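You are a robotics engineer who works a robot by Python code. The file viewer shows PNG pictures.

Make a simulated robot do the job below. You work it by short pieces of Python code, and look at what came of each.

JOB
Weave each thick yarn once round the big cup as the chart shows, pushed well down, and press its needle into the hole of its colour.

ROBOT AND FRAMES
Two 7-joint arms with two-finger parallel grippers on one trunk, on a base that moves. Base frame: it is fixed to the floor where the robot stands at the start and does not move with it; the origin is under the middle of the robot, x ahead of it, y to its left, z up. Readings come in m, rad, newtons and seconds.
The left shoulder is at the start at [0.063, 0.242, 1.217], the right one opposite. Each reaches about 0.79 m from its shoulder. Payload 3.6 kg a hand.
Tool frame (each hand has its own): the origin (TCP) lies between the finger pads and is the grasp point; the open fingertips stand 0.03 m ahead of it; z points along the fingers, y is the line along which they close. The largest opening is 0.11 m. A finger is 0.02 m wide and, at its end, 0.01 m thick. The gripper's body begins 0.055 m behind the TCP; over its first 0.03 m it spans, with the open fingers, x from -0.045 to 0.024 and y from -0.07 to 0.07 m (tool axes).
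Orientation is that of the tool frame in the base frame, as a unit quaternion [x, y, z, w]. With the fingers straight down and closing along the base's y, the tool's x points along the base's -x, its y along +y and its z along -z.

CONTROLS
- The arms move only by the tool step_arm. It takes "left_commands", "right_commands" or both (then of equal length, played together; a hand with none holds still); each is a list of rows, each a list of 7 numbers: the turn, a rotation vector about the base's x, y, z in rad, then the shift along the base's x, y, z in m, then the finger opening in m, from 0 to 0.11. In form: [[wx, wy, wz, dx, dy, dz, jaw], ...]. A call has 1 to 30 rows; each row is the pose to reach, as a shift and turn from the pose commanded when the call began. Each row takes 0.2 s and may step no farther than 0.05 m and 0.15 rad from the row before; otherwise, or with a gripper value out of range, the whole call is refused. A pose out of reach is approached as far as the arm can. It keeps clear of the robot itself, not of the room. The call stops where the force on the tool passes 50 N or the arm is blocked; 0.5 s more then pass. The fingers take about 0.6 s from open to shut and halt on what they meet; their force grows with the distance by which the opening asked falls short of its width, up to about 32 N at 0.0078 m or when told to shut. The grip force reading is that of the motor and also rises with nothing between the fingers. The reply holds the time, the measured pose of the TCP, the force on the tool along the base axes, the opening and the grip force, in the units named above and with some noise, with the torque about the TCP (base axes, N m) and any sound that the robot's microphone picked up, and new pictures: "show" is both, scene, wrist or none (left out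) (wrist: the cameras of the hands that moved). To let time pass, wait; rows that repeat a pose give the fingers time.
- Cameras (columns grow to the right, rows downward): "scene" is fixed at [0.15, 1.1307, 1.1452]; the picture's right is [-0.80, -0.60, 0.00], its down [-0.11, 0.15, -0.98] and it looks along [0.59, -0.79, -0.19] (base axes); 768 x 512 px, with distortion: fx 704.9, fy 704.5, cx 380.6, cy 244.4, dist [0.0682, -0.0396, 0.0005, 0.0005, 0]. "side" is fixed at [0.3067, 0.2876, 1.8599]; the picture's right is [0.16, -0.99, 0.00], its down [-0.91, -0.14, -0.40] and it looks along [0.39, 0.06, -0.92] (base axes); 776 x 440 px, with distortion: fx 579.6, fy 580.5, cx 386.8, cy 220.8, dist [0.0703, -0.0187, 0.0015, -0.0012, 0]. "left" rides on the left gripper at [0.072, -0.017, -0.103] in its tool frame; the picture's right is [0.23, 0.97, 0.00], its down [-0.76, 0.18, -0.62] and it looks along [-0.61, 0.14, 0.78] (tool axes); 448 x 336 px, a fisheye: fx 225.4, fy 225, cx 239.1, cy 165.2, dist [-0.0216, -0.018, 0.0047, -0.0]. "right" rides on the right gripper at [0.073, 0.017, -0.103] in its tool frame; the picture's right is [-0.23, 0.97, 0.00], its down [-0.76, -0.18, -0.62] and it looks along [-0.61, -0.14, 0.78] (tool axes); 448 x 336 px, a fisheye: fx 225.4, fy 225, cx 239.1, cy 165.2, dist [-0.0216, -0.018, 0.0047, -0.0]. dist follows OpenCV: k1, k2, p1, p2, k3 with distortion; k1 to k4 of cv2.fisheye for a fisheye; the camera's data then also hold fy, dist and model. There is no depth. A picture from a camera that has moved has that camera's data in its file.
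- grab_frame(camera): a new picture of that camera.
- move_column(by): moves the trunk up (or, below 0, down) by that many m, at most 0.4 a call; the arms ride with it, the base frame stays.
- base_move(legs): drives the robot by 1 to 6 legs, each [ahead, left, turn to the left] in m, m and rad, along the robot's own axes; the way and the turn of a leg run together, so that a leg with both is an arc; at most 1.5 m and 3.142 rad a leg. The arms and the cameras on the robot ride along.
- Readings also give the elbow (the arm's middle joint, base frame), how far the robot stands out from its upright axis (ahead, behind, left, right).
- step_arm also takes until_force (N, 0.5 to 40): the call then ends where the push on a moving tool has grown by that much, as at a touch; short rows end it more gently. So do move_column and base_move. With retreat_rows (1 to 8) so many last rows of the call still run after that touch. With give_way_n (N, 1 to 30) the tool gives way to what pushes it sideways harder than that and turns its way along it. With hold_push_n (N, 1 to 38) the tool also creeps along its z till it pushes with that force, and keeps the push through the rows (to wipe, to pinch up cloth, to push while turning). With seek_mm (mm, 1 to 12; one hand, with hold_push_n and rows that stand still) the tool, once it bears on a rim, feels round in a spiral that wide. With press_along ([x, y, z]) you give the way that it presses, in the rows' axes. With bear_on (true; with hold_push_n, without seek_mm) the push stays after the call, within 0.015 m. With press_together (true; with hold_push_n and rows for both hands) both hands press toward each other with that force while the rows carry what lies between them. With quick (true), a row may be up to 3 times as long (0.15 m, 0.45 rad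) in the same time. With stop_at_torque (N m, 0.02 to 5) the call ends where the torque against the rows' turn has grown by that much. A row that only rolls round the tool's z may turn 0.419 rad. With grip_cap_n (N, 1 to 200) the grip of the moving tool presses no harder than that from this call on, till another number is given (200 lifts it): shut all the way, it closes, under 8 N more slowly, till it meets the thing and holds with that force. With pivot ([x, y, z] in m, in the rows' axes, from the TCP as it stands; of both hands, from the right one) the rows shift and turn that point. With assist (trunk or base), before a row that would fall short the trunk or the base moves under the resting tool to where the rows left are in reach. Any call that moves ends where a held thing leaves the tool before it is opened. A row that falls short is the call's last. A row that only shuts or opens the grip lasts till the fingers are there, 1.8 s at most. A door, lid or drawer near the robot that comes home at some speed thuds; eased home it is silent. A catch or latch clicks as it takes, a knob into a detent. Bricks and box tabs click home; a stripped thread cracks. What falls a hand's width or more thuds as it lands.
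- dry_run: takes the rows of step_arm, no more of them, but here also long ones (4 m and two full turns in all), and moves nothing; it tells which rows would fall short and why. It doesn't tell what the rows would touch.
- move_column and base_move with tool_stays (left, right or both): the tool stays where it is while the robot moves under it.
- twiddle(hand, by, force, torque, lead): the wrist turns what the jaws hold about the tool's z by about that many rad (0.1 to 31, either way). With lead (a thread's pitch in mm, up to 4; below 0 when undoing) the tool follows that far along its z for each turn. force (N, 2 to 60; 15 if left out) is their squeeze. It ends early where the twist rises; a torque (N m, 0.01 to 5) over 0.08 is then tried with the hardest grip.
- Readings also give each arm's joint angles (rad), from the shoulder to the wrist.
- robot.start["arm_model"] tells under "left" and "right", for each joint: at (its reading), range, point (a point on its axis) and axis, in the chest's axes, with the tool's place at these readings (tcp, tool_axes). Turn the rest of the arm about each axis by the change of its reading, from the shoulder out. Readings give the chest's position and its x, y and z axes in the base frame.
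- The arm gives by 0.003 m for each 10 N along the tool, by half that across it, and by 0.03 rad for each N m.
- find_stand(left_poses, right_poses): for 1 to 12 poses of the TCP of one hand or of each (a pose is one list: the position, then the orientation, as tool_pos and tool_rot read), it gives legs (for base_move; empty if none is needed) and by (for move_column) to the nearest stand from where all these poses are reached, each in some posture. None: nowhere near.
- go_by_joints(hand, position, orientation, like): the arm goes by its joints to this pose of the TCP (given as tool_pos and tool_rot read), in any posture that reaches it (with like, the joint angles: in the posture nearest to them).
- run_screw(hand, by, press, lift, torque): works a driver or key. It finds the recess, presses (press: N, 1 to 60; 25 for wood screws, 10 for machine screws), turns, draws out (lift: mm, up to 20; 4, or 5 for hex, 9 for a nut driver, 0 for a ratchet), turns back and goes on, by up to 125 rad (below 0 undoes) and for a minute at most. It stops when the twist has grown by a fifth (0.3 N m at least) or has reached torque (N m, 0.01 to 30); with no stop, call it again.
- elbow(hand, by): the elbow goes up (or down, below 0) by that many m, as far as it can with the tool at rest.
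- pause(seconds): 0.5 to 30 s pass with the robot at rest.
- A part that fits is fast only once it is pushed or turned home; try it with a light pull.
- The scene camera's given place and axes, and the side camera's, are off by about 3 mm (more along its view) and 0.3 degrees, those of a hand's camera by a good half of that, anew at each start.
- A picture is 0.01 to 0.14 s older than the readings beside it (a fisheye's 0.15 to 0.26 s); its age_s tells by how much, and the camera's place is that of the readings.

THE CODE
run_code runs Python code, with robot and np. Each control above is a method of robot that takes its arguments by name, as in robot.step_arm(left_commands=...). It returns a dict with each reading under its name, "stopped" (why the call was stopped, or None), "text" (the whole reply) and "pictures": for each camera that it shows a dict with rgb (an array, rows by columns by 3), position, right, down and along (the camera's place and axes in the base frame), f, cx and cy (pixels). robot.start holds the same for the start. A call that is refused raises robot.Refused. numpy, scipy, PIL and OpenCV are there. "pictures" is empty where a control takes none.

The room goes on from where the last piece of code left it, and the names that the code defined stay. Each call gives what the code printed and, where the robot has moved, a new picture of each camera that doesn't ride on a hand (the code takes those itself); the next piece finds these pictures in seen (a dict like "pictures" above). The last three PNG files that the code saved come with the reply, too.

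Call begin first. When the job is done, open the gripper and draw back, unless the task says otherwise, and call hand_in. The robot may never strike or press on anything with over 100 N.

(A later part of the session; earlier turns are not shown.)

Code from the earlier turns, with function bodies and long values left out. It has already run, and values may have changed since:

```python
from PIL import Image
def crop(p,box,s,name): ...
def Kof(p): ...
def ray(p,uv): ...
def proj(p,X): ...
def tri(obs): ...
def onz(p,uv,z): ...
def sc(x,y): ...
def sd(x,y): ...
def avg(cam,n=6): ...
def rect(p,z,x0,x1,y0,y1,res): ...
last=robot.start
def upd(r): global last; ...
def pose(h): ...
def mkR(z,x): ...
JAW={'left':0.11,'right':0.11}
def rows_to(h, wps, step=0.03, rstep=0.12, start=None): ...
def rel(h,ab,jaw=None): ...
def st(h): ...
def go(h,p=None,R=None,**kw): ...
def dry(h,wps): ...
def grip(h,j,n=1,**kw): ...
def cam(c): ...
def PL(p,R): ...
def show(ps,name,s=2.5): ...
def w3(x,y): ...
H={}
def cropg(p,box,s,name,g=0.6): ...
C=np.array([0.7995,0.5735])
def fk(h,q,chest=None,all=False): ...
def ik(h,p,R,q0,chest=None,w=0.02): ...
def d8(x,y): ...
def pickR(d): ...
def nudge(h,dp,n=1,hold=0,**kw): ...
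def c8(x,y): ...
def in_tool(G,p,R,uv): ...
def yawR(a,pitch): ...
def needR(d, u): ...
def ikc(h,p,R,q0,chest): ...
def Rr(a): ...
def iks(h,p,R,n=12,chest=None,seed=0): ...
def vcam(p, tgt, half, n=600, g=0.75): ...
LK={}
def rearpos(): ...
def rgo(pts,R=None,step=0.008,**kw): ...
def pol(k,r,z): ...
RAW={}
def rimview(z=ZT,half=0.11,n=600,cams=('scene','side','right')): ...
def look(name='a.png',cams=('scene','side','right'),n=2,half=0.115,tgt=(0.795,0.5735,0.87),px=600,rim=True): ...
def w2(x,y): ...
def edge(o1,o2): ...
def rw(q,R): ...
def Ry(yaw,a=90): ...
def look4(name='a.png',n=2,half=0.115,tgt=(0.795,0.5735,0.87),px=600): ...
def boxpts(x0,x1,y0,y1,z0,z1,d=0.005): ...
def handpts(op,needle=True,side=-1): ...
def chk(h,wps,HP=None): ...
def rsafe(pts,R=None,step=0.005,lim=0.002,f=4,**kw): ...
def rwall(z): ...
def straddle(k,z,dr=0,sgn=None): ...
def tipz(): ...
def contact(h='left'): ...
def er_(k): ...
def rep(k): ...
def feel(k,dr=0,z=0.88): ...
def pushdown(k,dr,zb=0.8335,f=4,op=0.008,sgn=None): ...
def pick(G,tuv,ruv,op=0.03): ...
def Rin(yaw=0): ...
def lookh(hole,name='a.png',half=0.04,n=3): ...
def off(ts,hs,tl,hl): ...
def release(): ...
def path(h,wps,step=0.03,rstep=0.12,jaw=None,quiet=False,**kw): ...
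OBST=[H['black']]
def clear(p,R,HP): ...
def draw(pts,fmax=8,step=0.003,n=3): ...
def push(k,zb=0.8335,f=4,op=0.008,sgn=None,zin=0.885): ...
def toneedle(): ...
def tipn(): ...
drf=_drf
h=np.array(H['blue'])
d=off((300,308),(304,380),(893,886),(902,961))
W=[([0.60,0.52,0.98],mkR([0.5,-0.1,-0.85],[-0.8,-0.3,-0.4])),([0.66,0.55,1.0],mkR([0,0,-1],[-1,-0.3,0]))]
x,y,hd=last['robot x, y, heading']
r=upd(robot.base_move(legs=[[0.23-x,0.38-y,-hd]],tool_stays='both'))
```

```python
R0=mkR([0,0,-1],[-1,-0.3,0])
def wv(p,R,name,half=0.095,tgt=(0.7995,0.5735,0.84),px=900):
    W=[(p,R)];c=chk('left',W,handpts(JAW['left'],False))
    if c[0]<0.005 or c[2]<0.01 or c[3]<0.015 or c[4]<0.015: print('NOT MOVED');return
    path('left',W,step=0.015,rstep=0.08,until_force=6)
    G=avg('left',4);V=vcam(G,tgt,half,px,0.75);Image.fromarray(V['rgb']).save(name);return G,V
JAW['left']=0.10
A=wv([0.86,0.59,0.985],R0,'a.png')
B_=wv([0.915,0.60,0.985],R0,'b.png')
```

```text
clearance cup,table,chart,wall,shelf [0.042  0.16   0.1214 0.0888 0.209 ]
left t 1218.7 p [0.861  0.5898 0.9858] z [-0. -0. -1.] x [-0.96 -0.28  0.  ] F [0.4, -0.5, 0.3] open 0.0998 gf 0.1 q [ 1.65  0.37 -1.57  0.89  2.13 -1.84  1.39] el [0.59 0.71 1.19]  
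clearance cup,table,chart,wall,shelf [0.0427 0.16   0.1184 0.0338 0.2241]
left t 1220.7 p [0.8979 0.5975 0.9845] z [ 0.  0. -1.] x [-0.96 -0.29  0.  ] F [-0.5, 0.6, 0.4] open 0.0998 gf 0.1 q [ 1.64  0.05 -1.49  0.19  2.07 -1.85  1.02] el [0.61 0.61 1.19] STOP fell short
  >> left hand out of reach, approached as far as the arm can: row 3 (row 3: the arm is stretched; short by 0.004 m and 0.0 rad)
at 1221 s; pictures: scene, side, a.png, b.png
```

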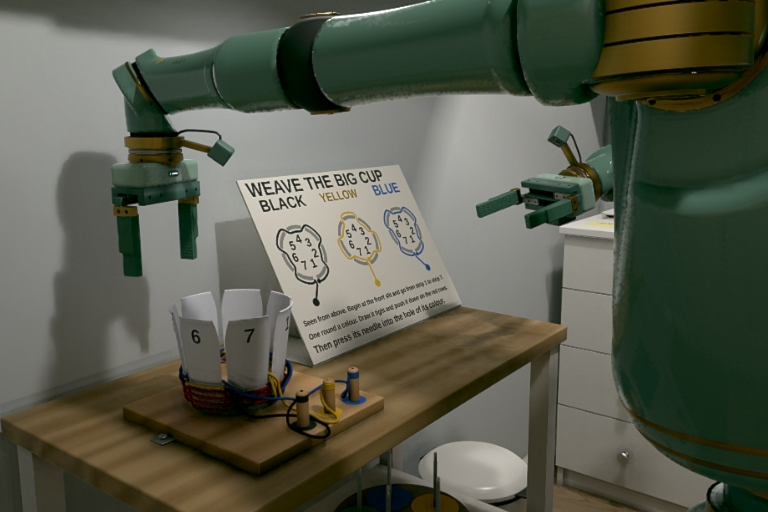

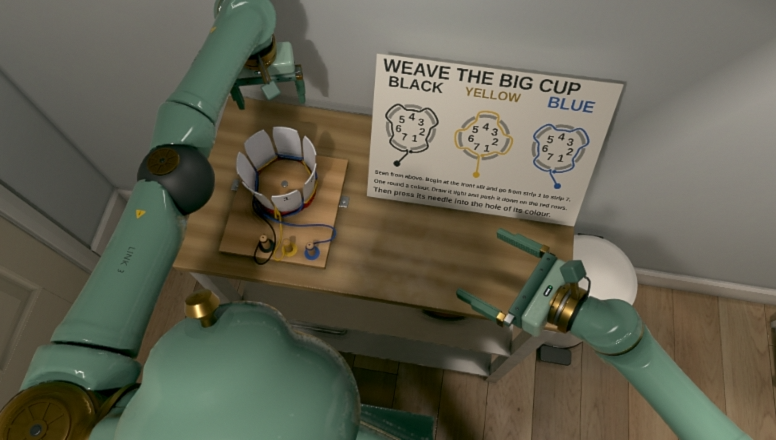

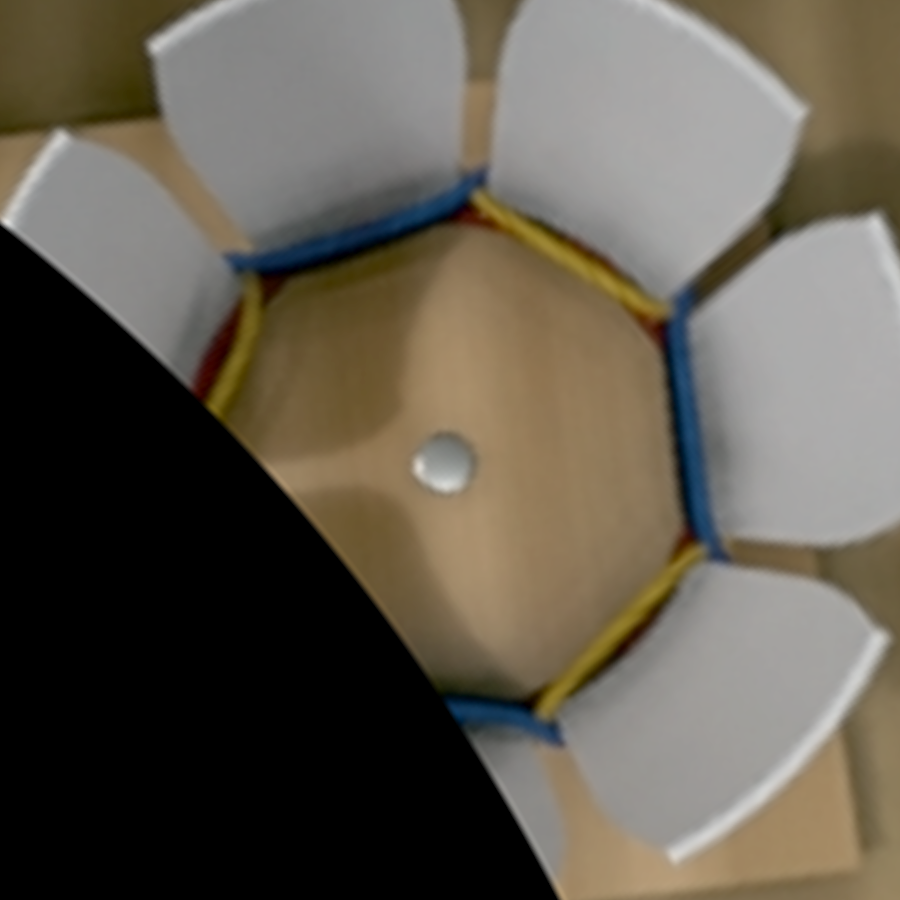

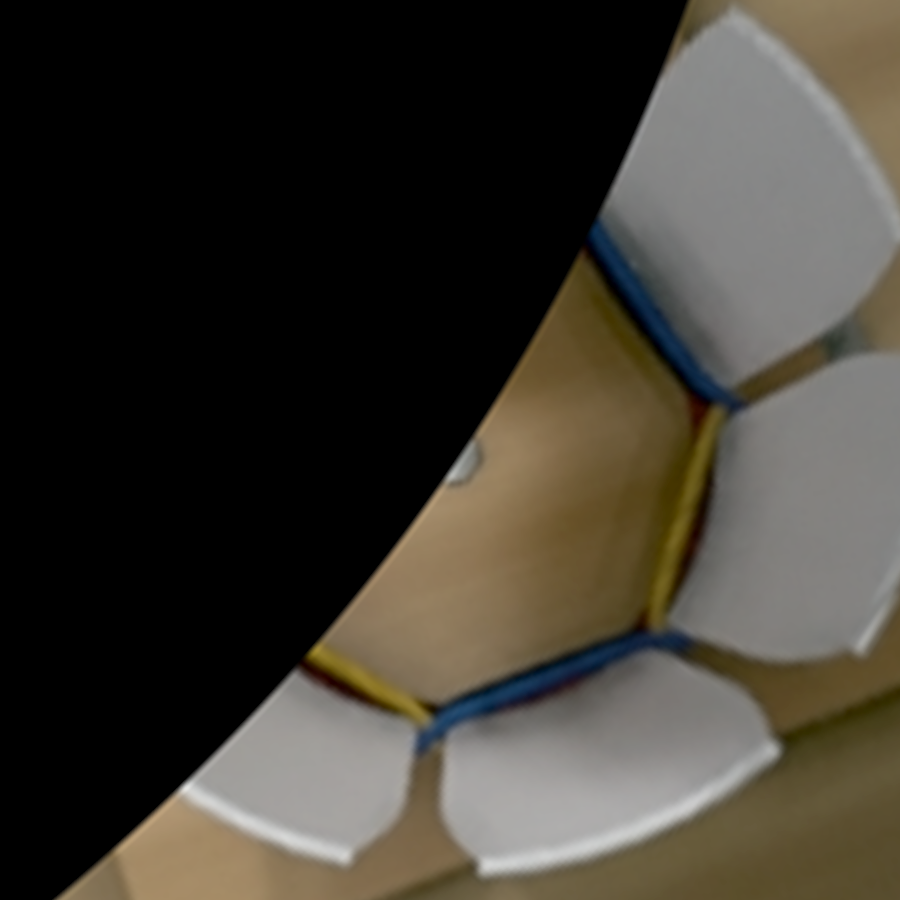

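```python
A=wv([0.80,0.58,0.985],R0,'a.png')
R1=mkR([0,0,-1],[0.35,-1,0])
dry('left',[([0.83,0.55,0.97],R1)])
B_=wv([0.83,0.55,0.97],R1,'b.png')
```

```text
clearance cup,table,chart,wall,shelf [0.0417 0.1595 0.1191 0.0557 0.225 ]
left t 1225.2 p [0.8007 0.5824 0.9855] z [ 0.  0. -1.] x [-0.96 -0.29 -0.  ] F [-1.3, 0.1, -0.6] open 0.0998 gf 0.1 q [ 1.64  0.56 -1.57  1.34  2.11 -1.84  1.66] el [0.57 0.76 1.19]  
5 every row is in reach
clearance cup,table,chart,wall,shelf [0.027  0.145  0.0942 0.108  0.2249]
left t 1229.9 p [0.8281 0.5477 0.9693] z [-0.  0. -1.] x [ 0.33 -0.94 -0.  ] F [-0.5, 0.0, 0.6] open 0.0998 gf 0.2 q [ 1.86  0.33 -2.07  1.1   2.36 -1.49  3.02] el [0.6  0.7  1.24]
at 1230 s; pictures: scene, side, a.png, b.png
```

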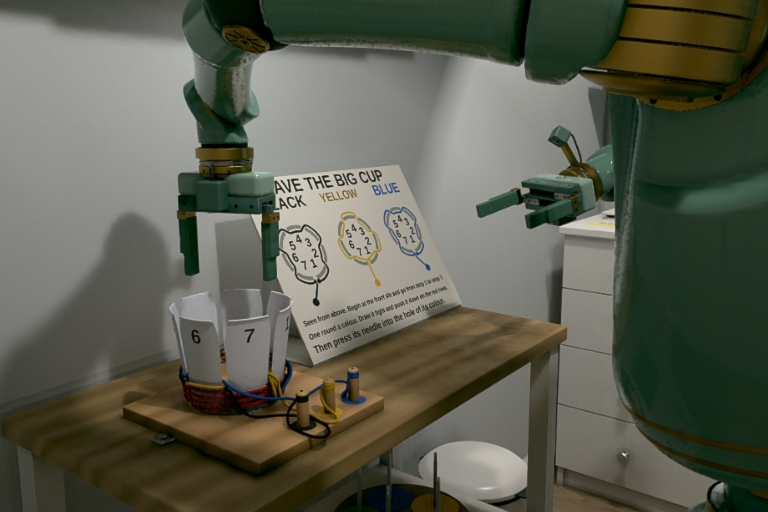

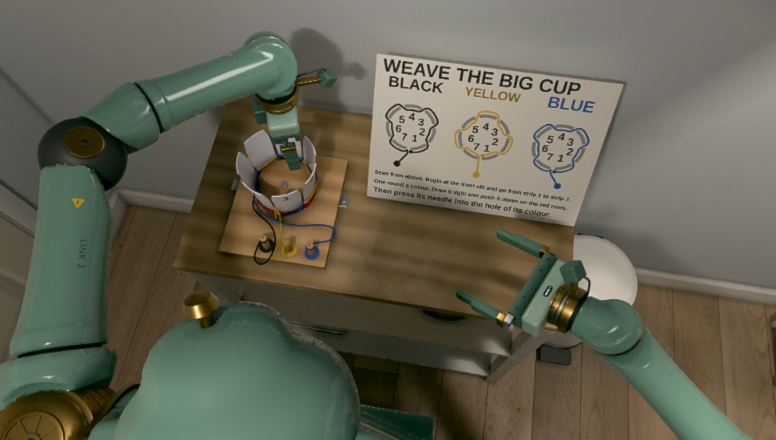

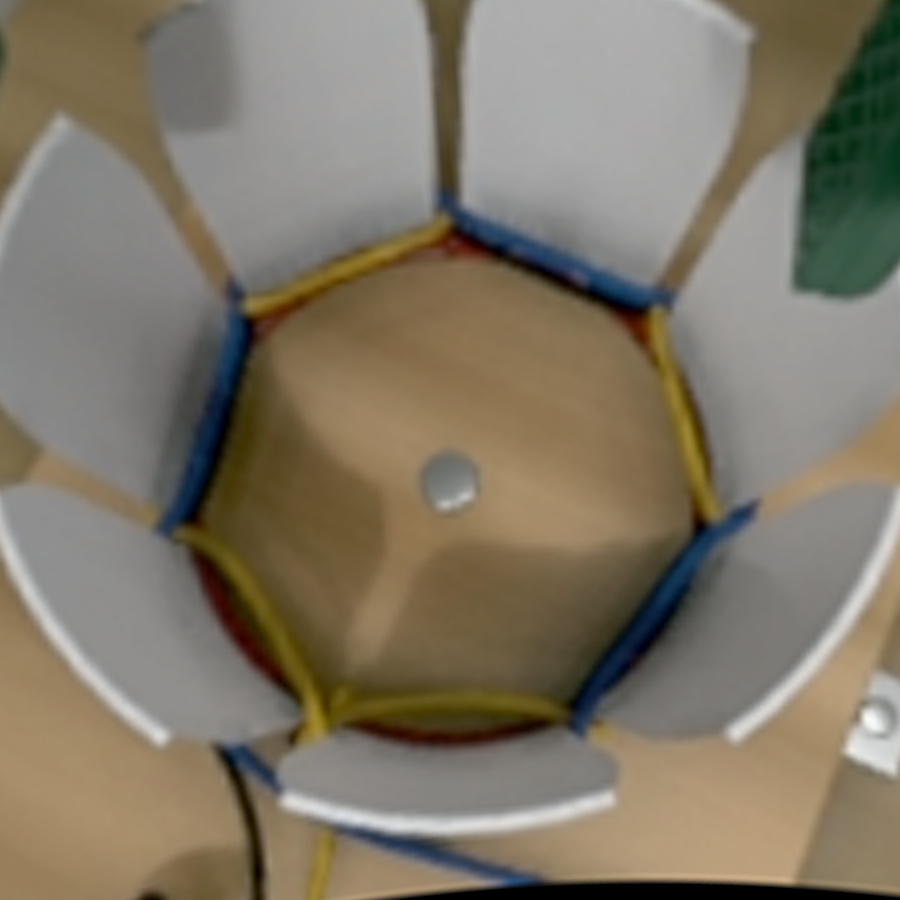

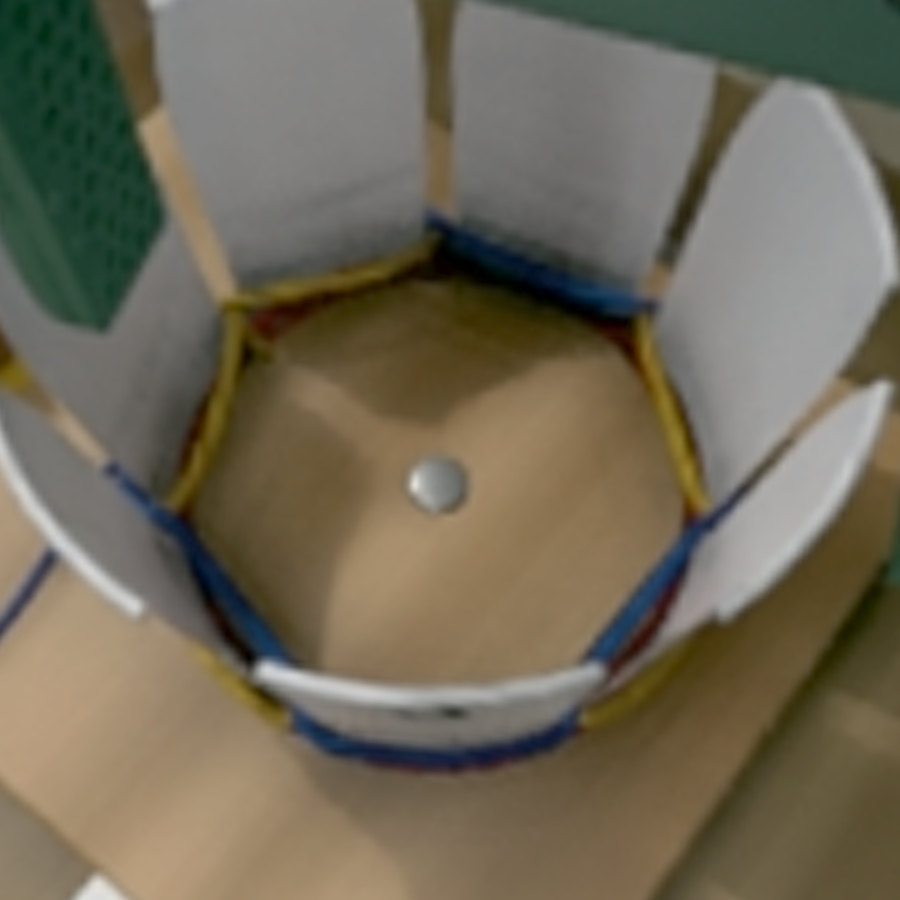

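```python
FS=(0.74,0.5735,0.825)
G,V=B_
Image.fromarray(vcam(G,FS,0.035,800,0.7)['rgb']).save('a.png')
R2=mkR([0.6,0,-0.8],[0,-1,0])
W=[([0.76,0.60,1.0],mkR([0,0,-1],[-0.2,-1,0])),([0.68,0.63,0.97],R2),([0.68,0.635,0.87],R2)]
JAW['left']=0.01
chk('left',W,handpts(0.01,False));dry('left',W)
print(last["left joints allow a turn about the tool's z of"])
```

```text
clearance cup,table,chart,wall,shelf [0.0265 0.042  0.0983 0.1131 0.21  ]
6 left hand would fall short: row 4, 5, 6 (row 4: joint 3, 7 at its end (1 is at the shoulder); short by 0.044 m and 0.332 rad; another posture of the arm reaches the last pose; with assist the robot looks for a place from which the rows are in reach)
[6.283, -0.175]
at 1230 s; pictures: scene, side, a.png
```

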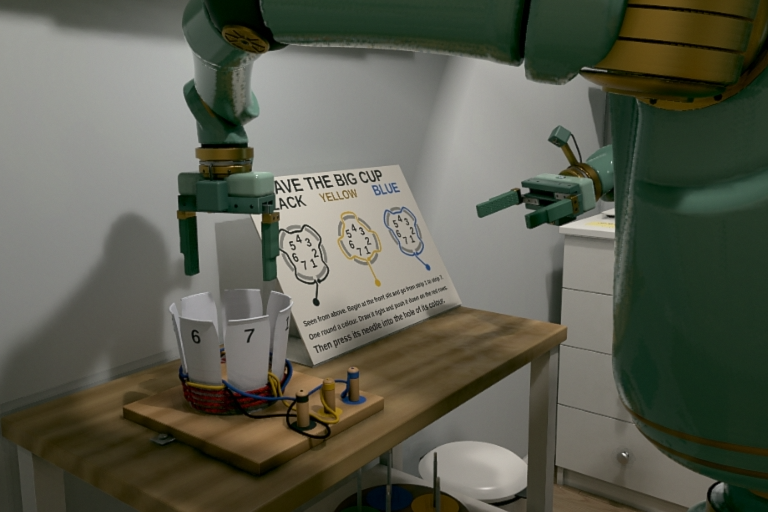

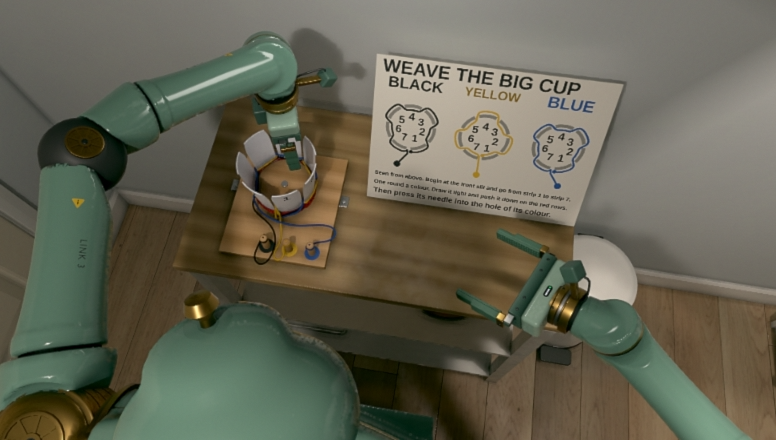

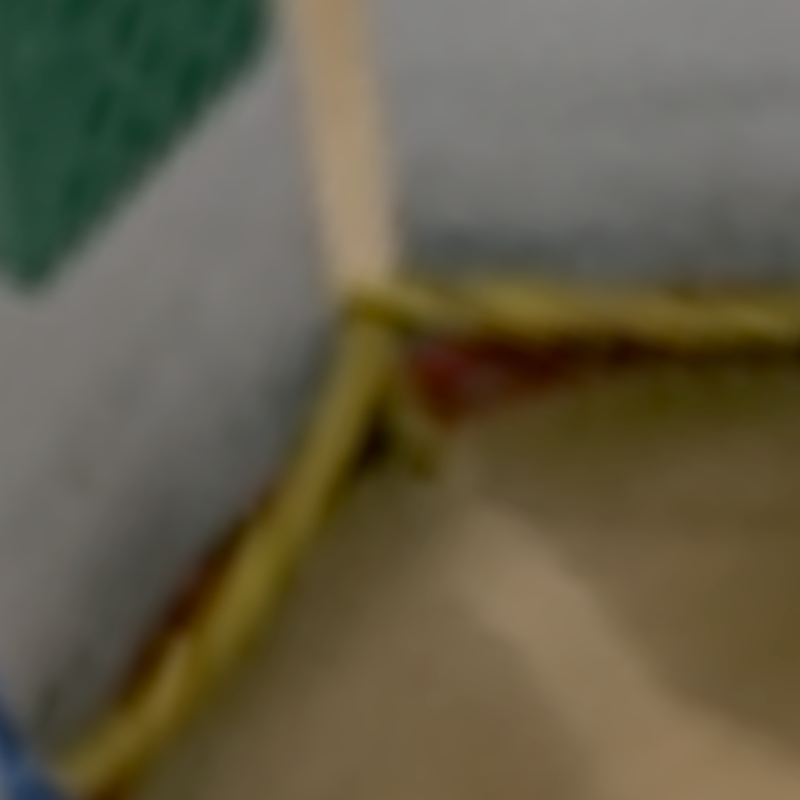

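```python
R2=mkR([0.45,0,-0.89],[-1,0,0])
W=[([0.76,0.58,1.0],R0),([0.68,0.5735,0.97],R2),([0.675,0.5735,0.885],R2)]
JAW['left']=0.09
c=chk('left',W,handpts(0.09,False));dry('left',W)
if c[0]>0.005:
    path('left',W,step=0.015,rstep=0.1,until_force=6)
    G=avg('left',6);V=vcam(G,FS,0.05,1000,0.7);Image.fromarray(V['rgb']).save('a.png')
    S=avg('scene',8);Image.fromarray(vcam(S,FS,0.05,1000,0.7)['rgb']).save('b.png')
```

```text
clearance cup,table,chart,wall,shelf [0.0173 0.0587 0.0961 0.1117 0.21  ]
8 every row is in reach
left t 1240.6 p [0.6749 0.5719 0.8856] z [ 0.45 -0.   -0.9 ] x [-0.9   0.   -0.45] F [-0.3, -0.8, 0.7] open 0.0897 gf 0.1 q [ 1.57  0.83 -1.96  2.17  1.12 -1.41  2.  ] el [0.52 0.83 1.16]
at 1241 s; pictures: scene, side, a.png, b.png
```

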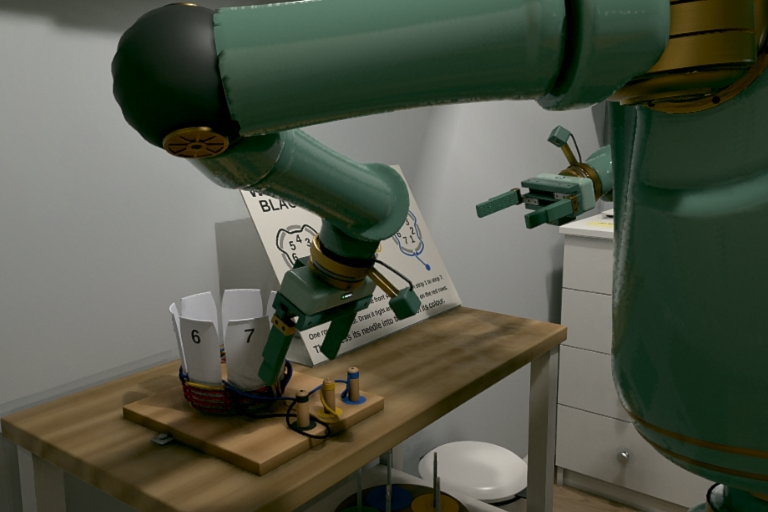

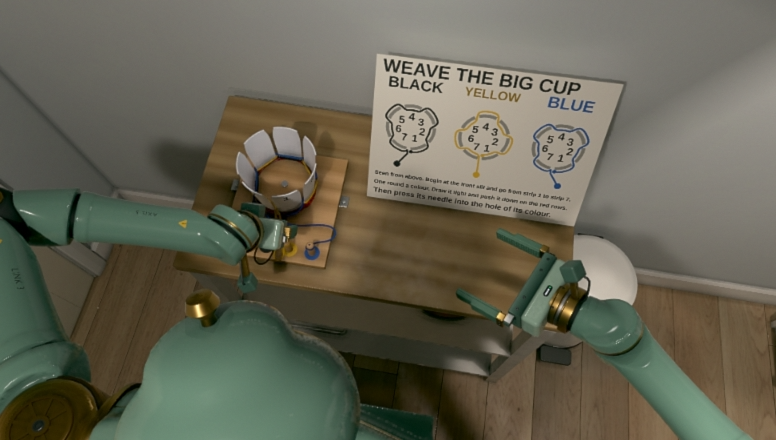

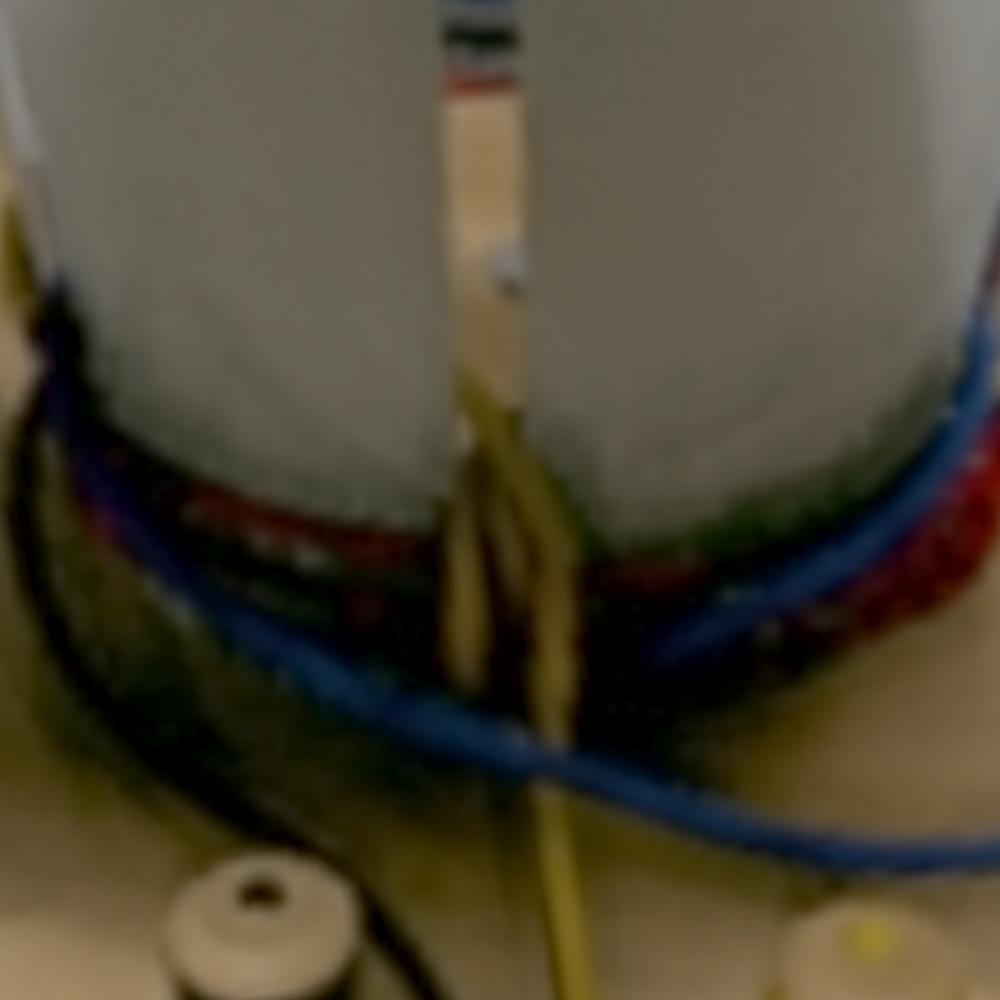

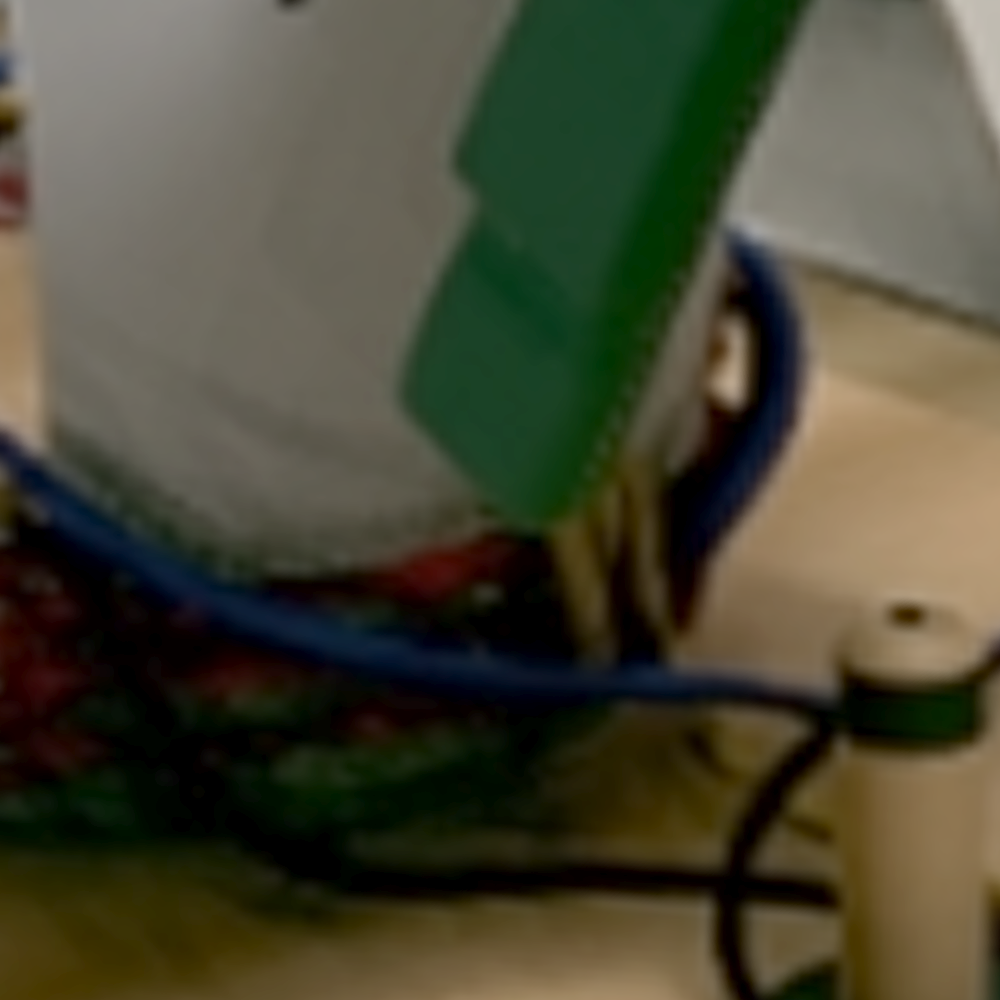

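```python
R3=mkR([0.25,0,-0.97],[-1,0,0])
W=[([0.68,0.5735,0.95],R2),([0.70,0.62,0.975],R3)]
c=chk('left',W,handpts(0.09,False))
path('left',W,step=0.015,rstep=0.1,until_force=6)
ims=[]
for cname in ('scene','side','left'):
    RAW[cname]=avg(cname,5);LK[cname]=vcam(RAW[cname],(0.725,0.585,0.81),0.07,700,0.65);ims.append(LK[cname]['rgb'])
Image.fromarray(np.hstack(ims)).save('a.png')
```

```text
clearance cup,table,chart,wall,shelf [0.0231 0.0641 0.1812 0.2822 0.2314]
left t 1245.9 p [0.6996 0.62   0.974 ] z [ 0.26 -0.   -0.97] x [-0.97 -0.   -0.26] F [-0.2, -0.3, 0.4] open 0.0897 gf 0.1 q [ 1.82  0.95 -1.88  2.06  1.71 -1.47  1.6 ] el [0.5  0.86 1.22]
at 1246 s; pictures: scene, side
```

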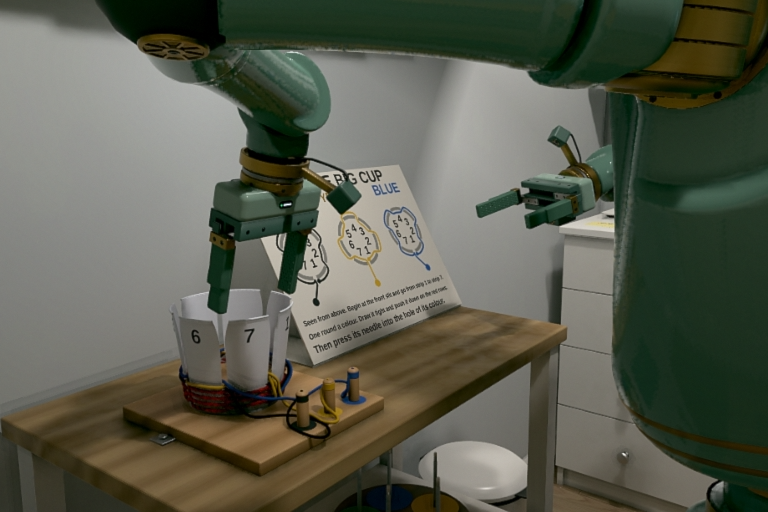

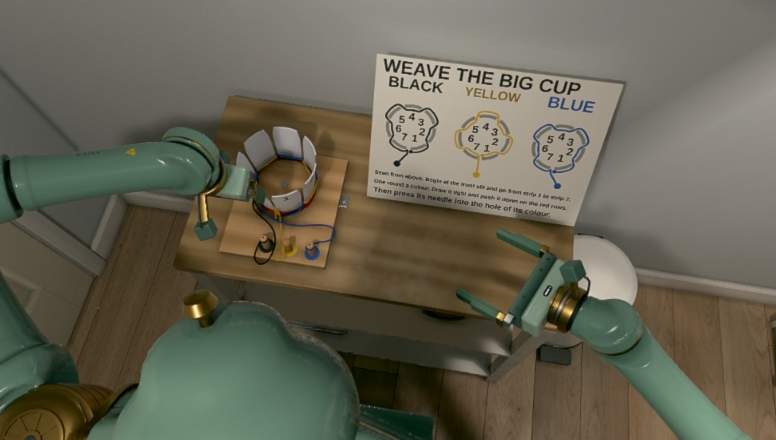

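```python
Image.fromarray(np.hstack([np.array(Image.fromarray(i).resize((600,600),Image.LANCZOS)) for i in ims])).save('c.png')
```

```text
at 1246 s; pictures: c.png
```

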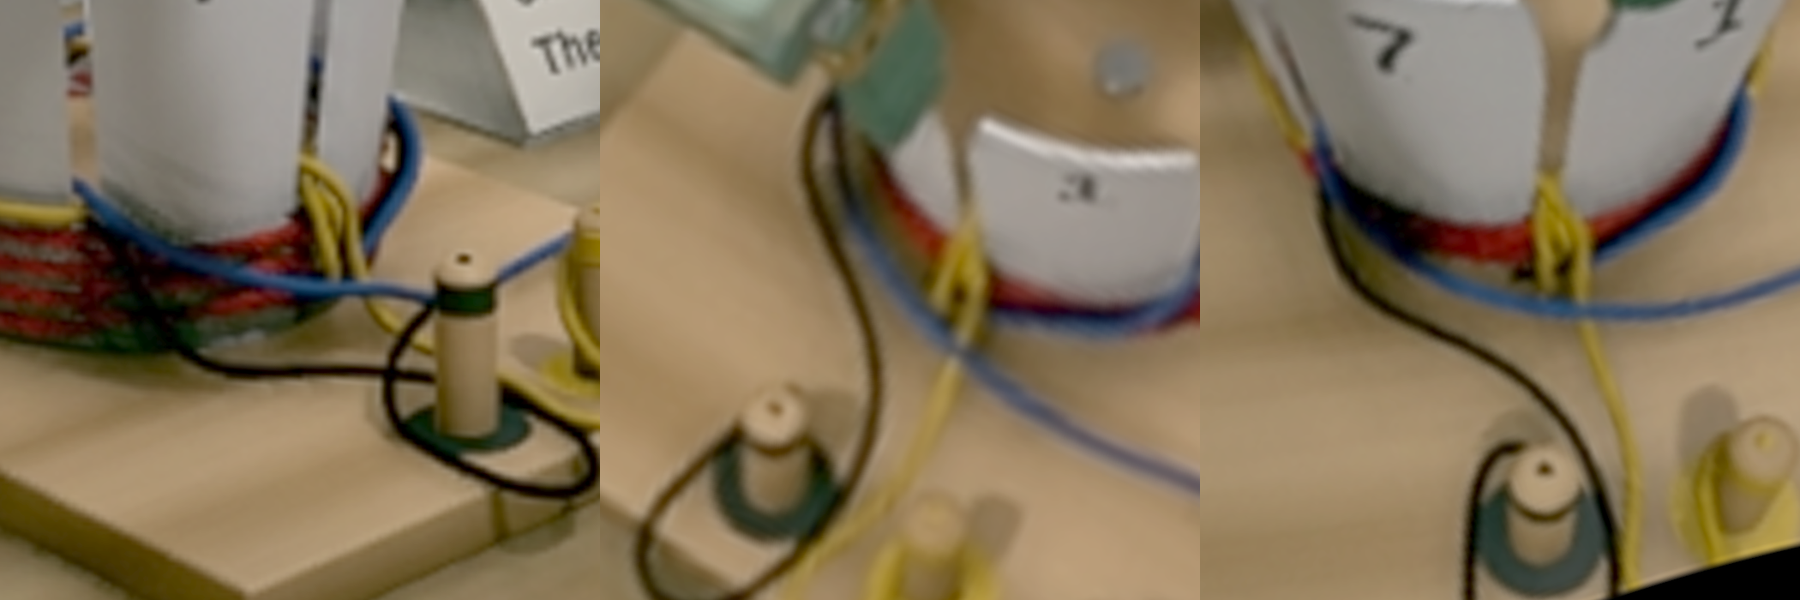

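```python
k=700/600
def rp(P): return P.round(4), round(float(np.hypot(*(P[:2]-C))),4), round(float(np.degrees(np.arctan2(P[1]-C[1],P[0]-C[0]))%360),1)
for u,v in ((1400,315),(1480,355),(1560,410),(1600,490)):
    print(rp(onz(LK['left'],((u-1200)*k,v*k),0.796)))
for u,v in ((190,357),(230,371),(300,371),(380,372)):
    print('s',rp(onz(LK['scene'],(u*k,v*k),0.796)))
print('blue',rp(tri([(LK['scene'],(365*k,288*k)),(LK['left'],(385*k,312*k))])[0]))
print('yel top',rp(tri([(LK['scene'],(305*k,160*k)),(LK['left'],(350*k,182*k))])[0]))
print('blue slit6',rp(tri([(LK['scene'],(80*k,188*k)),(LK['left'],(122*k,135*k))])[0]))
print(rwall(0.796),rwall(0.824),rwall(0.835))
```

```text
(array([0.7313, 0.6088, 0.796 ]), 0.0767, 152.6)
(array([0.7178, 0.5908, 0.796 ]), 0.0835, 168.0)
(array([0.701 , 0.5741, 0.796 ]), 0.0985, 179.6)
(array([0.6804, 0.5684, 0.796 ]), 0.1192, 182.4)
s (array([0.7416, 0.6047, 0.796 ]), 0.0658, 151.7)
s (array([0.7292, 0.6033, 0.796 ]), 0.0764, 157.0)
s (array([0.718 , 0.5915, 0.796 ]), 0.0835, 167.5)
s (array([0.7048, 0.5784, 0.796 ]), 0.0949, 177.0)
blue (array([0.7206, 0.5663, 0.8085]), 0.0792, 185.2)
yel top (array([0.7375, 0.5718, 0.8381]), 0.0621, 181.5)
blue slit6 (array([0.7593, 0.6209, 0.8372]), 0.0621, 130.3)
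0.056252808988764044 0.060499999999999984 0.06216853932584268
at 1246 s; pictures: none, as the robot has not moved
```

```python
path('left',[([0.72,0.55,1.01],R0)],step=0.02,rstep=0.1,jaw=0.016)
r=upd(robot.move_column(by=-0.07,tool_stays='both'));print(r['stopped'],r['chest position'])
W=[straddle(7,0.94,drf(7),-1),straddle(7,0.835,drf(7),-1)]
dry('left',W);print(W[0][1].apply([1,0,0]))
```

```text
left t 1247.4 p [0.7216 0.5511 1.0094] z [-0.    0.01 -1.  ] x [-0.96 -0.28  0.  ] F [-0.6, 0.1, 0.5] open 0.0158 gf 0.1 q [ 1.92  0.63 -1.89  1.73  2.21 -1.63  1.84] el [0.56 0.78 1.26]  
None [0.2985, 0.3811, 1.1381]
7 every row is in reach
[ 0.  1. -0.]
at 1250 s; pictures: scene, side
```

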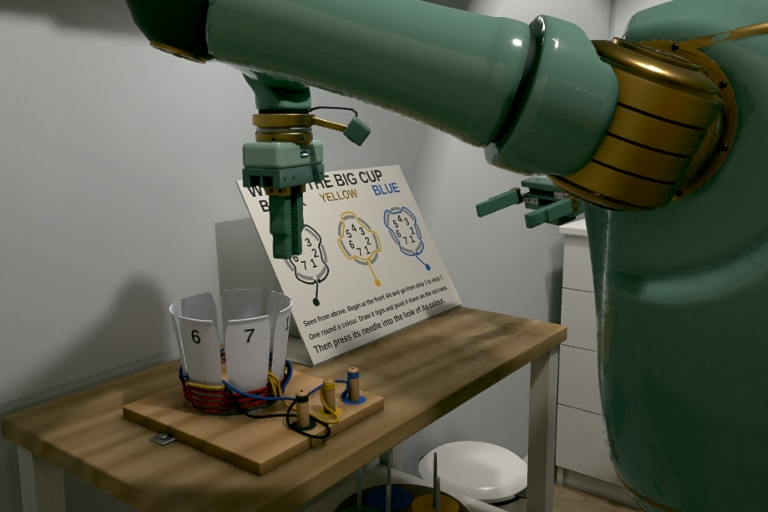

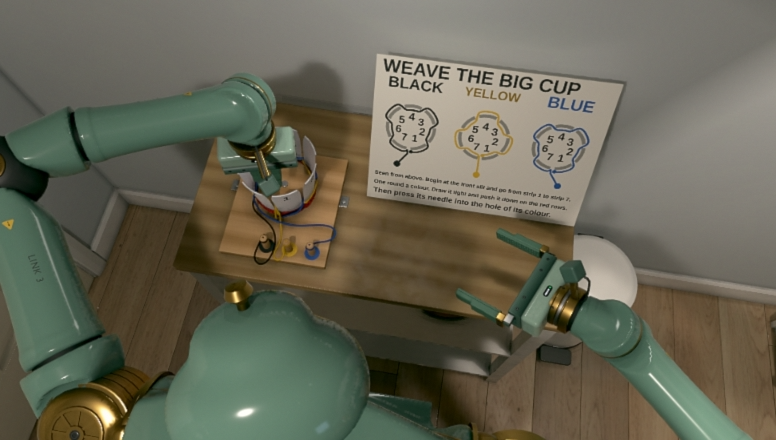

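```python
push(7,zb=0.8335,sgn=-1,f=5)
path('left',[([0.72,0.60,1.0],None)],quiet=True)
path('left',[([0.70,0.62,0.975],R3)],step=0.02,rstep=0.1,jaw=0.09)
def front(name):
    ims=[]
    for cname in ('scene','side','left'):
        RAW[cname]=avg(cname,5);LK[cname]=vcam(RAW[cname],(0.725,0.585,0.81),0.07,600,0.65);ims.append(LK[cname]['rgb'])
    Image.fromarray(np.hstack(ims)).save(name)
front('a.png')
```

```text
left t 1262.2 p [0.7333 0.5753 0.8673] z [ 0.14  0.   -0.99] x [0.01 1.   0.  ] F [-0.2, 0.1, 0.9] open 0.007 gf 0.0 q [ 1.55  0.78 -1.54  1.89  1.78 -1.73  0.09] el [0.56 0.82 1.08] STOP stopped in row 21 (left hand): the force on the tool changed by as much as was asked; the commanded pose now lies on the row's line, as far along as the tool got
left t 1263.4 p [0.7354 0.5747 0.8679] z [ 0.15 -0.01 -0.99] x [-0.    1.   -0.01] F [-1.7, 0.4, 2.8] open 0.0073 gf 0.7 q [ 1.54  0.78 -1.54  1.89  1.77 -1.72  0.09] el [0.55 0.82 1.08] STOP stopped in row 2 (left hand): the force on the tool changed by as much as was asked; the commanded pose now lies on the row's line, as far along as the tool got
PUSH slit 7 tip z 0.8382 dr -0.002 op 0.0073 F [-1.7, 0.4, 2.8] M [0.01, 0.03, 0.01]
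left t 1272.1 p [0.7005 0.6192 0.976 ] z [ 0.25 -0.01 -0.97] x [-0.97 -0.   -0.25] F [0.3, -0.2, -0.7] open 0.0902 gf 0.0 q [ 1.95  1.01 -1.7   2.16  1.96 -1.72  1.7 ] el [0.51 0.87 1.17]
at 1272 s; pictures: scene, side, a.png
```

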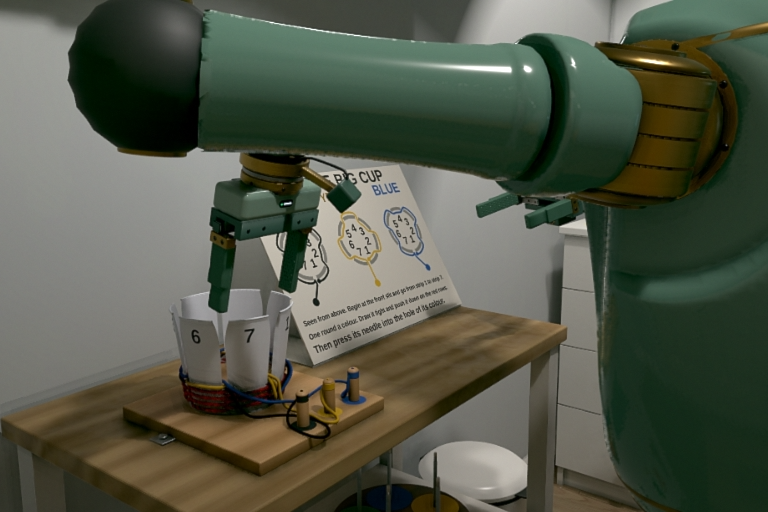

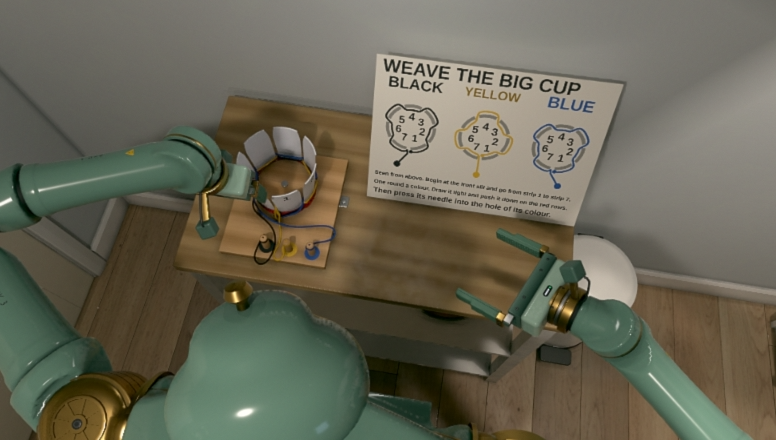

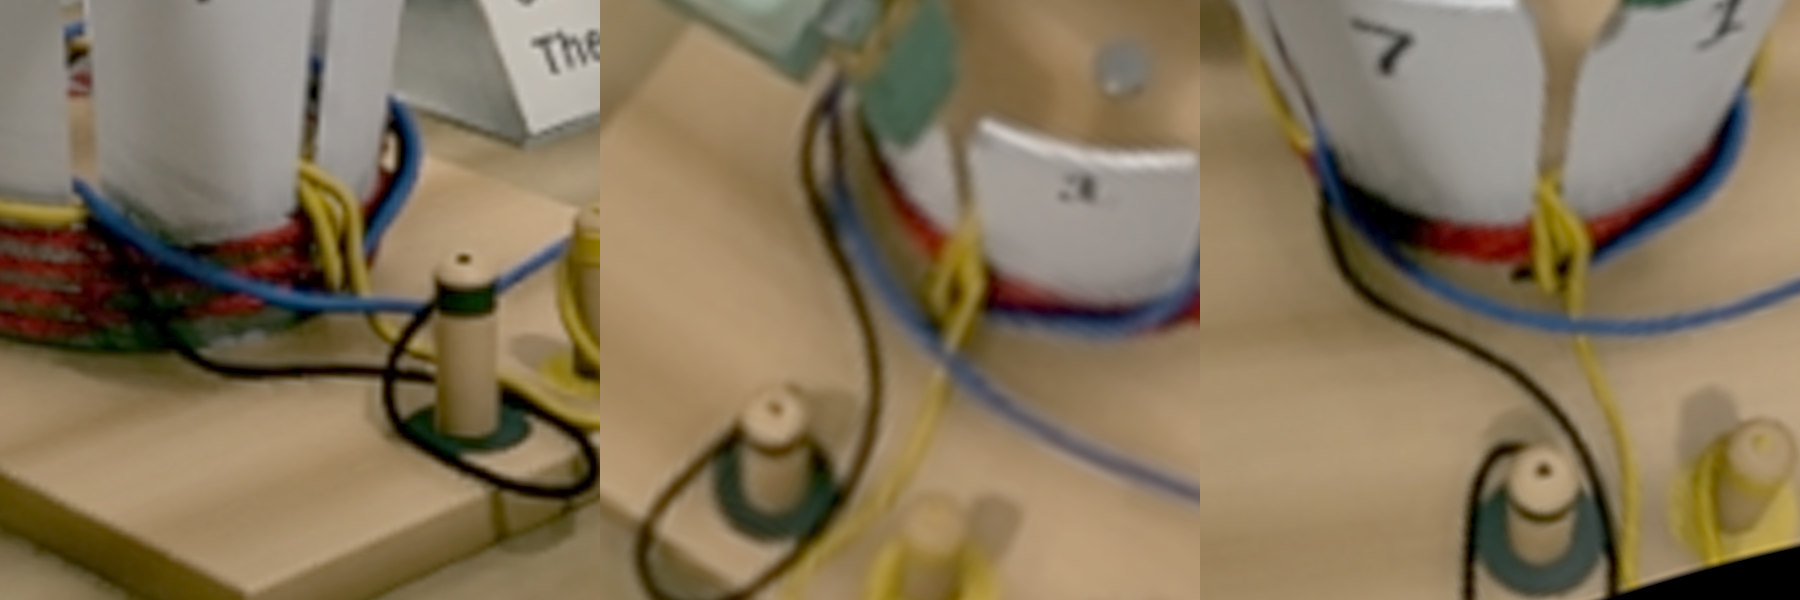

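```python
r=upd(robot.move_column(by=0.07,tool_stays='both'));print(r['stopped'],r['chest position'])
RT=Rin(-30);u=np.array([np.cos(np.radians(-30)),np.sin(np.radians(-30)),0])
LE=np.array([0.01,0,0.03])
def le(q): return (np.array(q)-RT.apply(LE),RT)
tg=np.array([0.731,0.5957,0.796])
P0=tg-u*0.024
W=[([0.67,0.64,0.96],mkR([0.5,-0.25,-0.83],[-0.8,0.4,-0.5])),le(P0+[-0.01,0.006,0.08]),le(P0+[0,0,0.01]),le(P0)]
chk('left',W,handpts(0.0,False));chk('left',W+[le(tg)],handpts(0.0,False));dry('left',W+[le(tg)])
```

```text
None [0.2764, 0.3822, 1.2049]
clearance cup,table,chart,wall,shelf [0.0136 0.001  0.2093 0.2823 0.234 ]
clearance cup,table,chart,wall,shelf [0.     0.001  0.1901 0.2661 0.234 ]
6 every row is in reach
at 1275 s; pictures: scene, side
```

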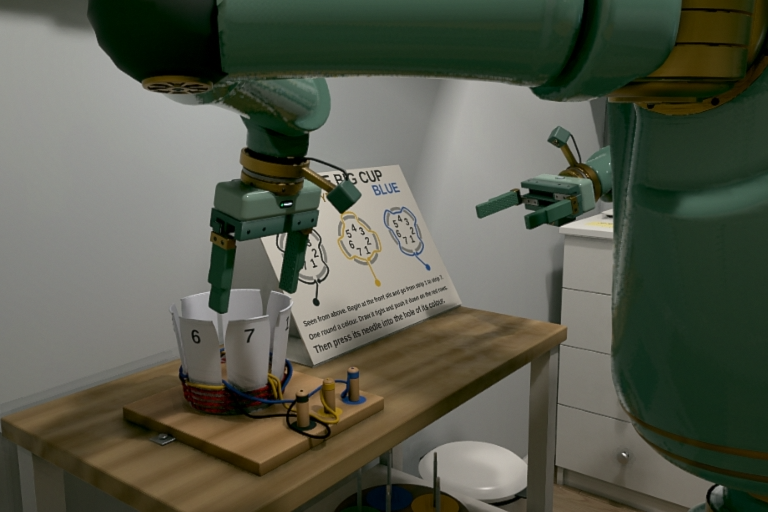

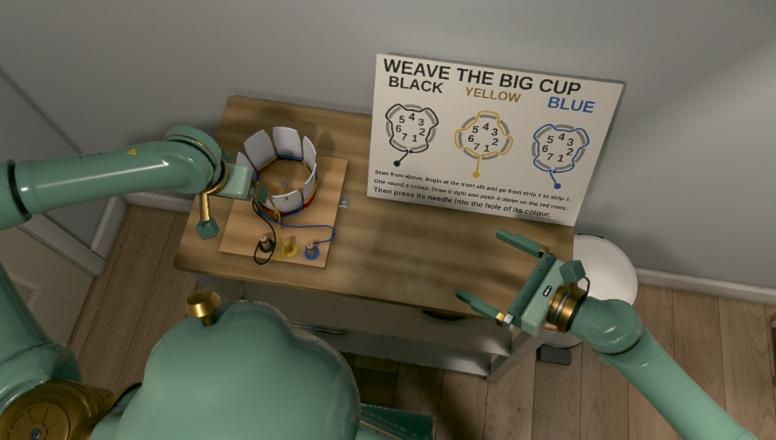

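```python
Sd=avg('side',2)
for uv in ((113,200),(98,258),(95,275),(10,395),(165,212)):
    print(uv,onz(Sd,uv,0.0))
print(last['stands out'])
```

```text
(113, 200) [1.0333 1.3727 0.    ]
(98, 258) [0.8199 1.3475 0.    ]
(95, 275) [0.7616 1.3359 0.    ]
(10, 395) [0.3642 1.4445 0.    ]
(165, 212) [1.0169 1.1827 0.    ]
[0.501, 0.285, 0.548, 0.617]
at 1275 s; pictures: none, as the robot has not moved
```

```python
grip('left',0.0,3,grip_cap_n=200)
path('left',W[:2],step=0.015,rstep=0.08,until_force=6)
if not last['stopped']:
    path('left',W[2:3],step=0.006,until_force=4)
if not last['stopped']:
    nudge('left',[0,0,-0.014],14,until_force=2)
p,R=pose('left');print(p+R.apply(LE))
front('a.png')
```

```text
left t 1275.7 p [0.7012 0.6196 0.9741] z [ 0.26  0.   -0.97] x [-0.97  0.   -0.26] F [0.6, 0.2, -0.2] open 0.0 gf 25.1 q [ 1.73  0.96 -1.75  2.06  1.73 -1.57  1.62] el [0.5  0.86 1.2 ]  
left t 1280.3 p [0.6827 0.6227 0.9029] z [ 0.7  -0.41 -0.58] x [-0.5   0.29 -0.82] F [-0.4, 0.5, -0.5] open 0.0 gf 25.3 q [ 1.09  1.28 -1.6   2.19  0.21 -0.57  1.37] el [0.39 0.91 1.14]  
left t 1283.6 p [0.6933 0.6167 0.8311] z [ 0.71 -0.4  -0.57] x [-0.5   0.28 -0.82] F [0.2, 0.0, 0.0] open 0.0 gf 24.8 q [ 0.88  1.12 -1.53  1.97 -0.08 -0.51  1.52] el [0.41 0.89 1.09]  
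left t 1286.4 p [0.6945 0.617  0.8215] z [ 0.71 -0.41 -0.57] x [-0.5   0.28 -0.82] F [0.3, 0.1, 2.1] open 0.0 gf 24.6 q [ 0.85  1.1  -1.52  1.94 -0.12 -0.5   1.54] el [0.41 0.89 1.08] STOP stopped in row 11 (left hand): the force on the tool changed by as much as was asked; the commanded pose now lies on the row's line, as far along as the tool got
[0.7108 0.6076 0.7961]
at 1286 s; pictures: scene, side, a.png
```

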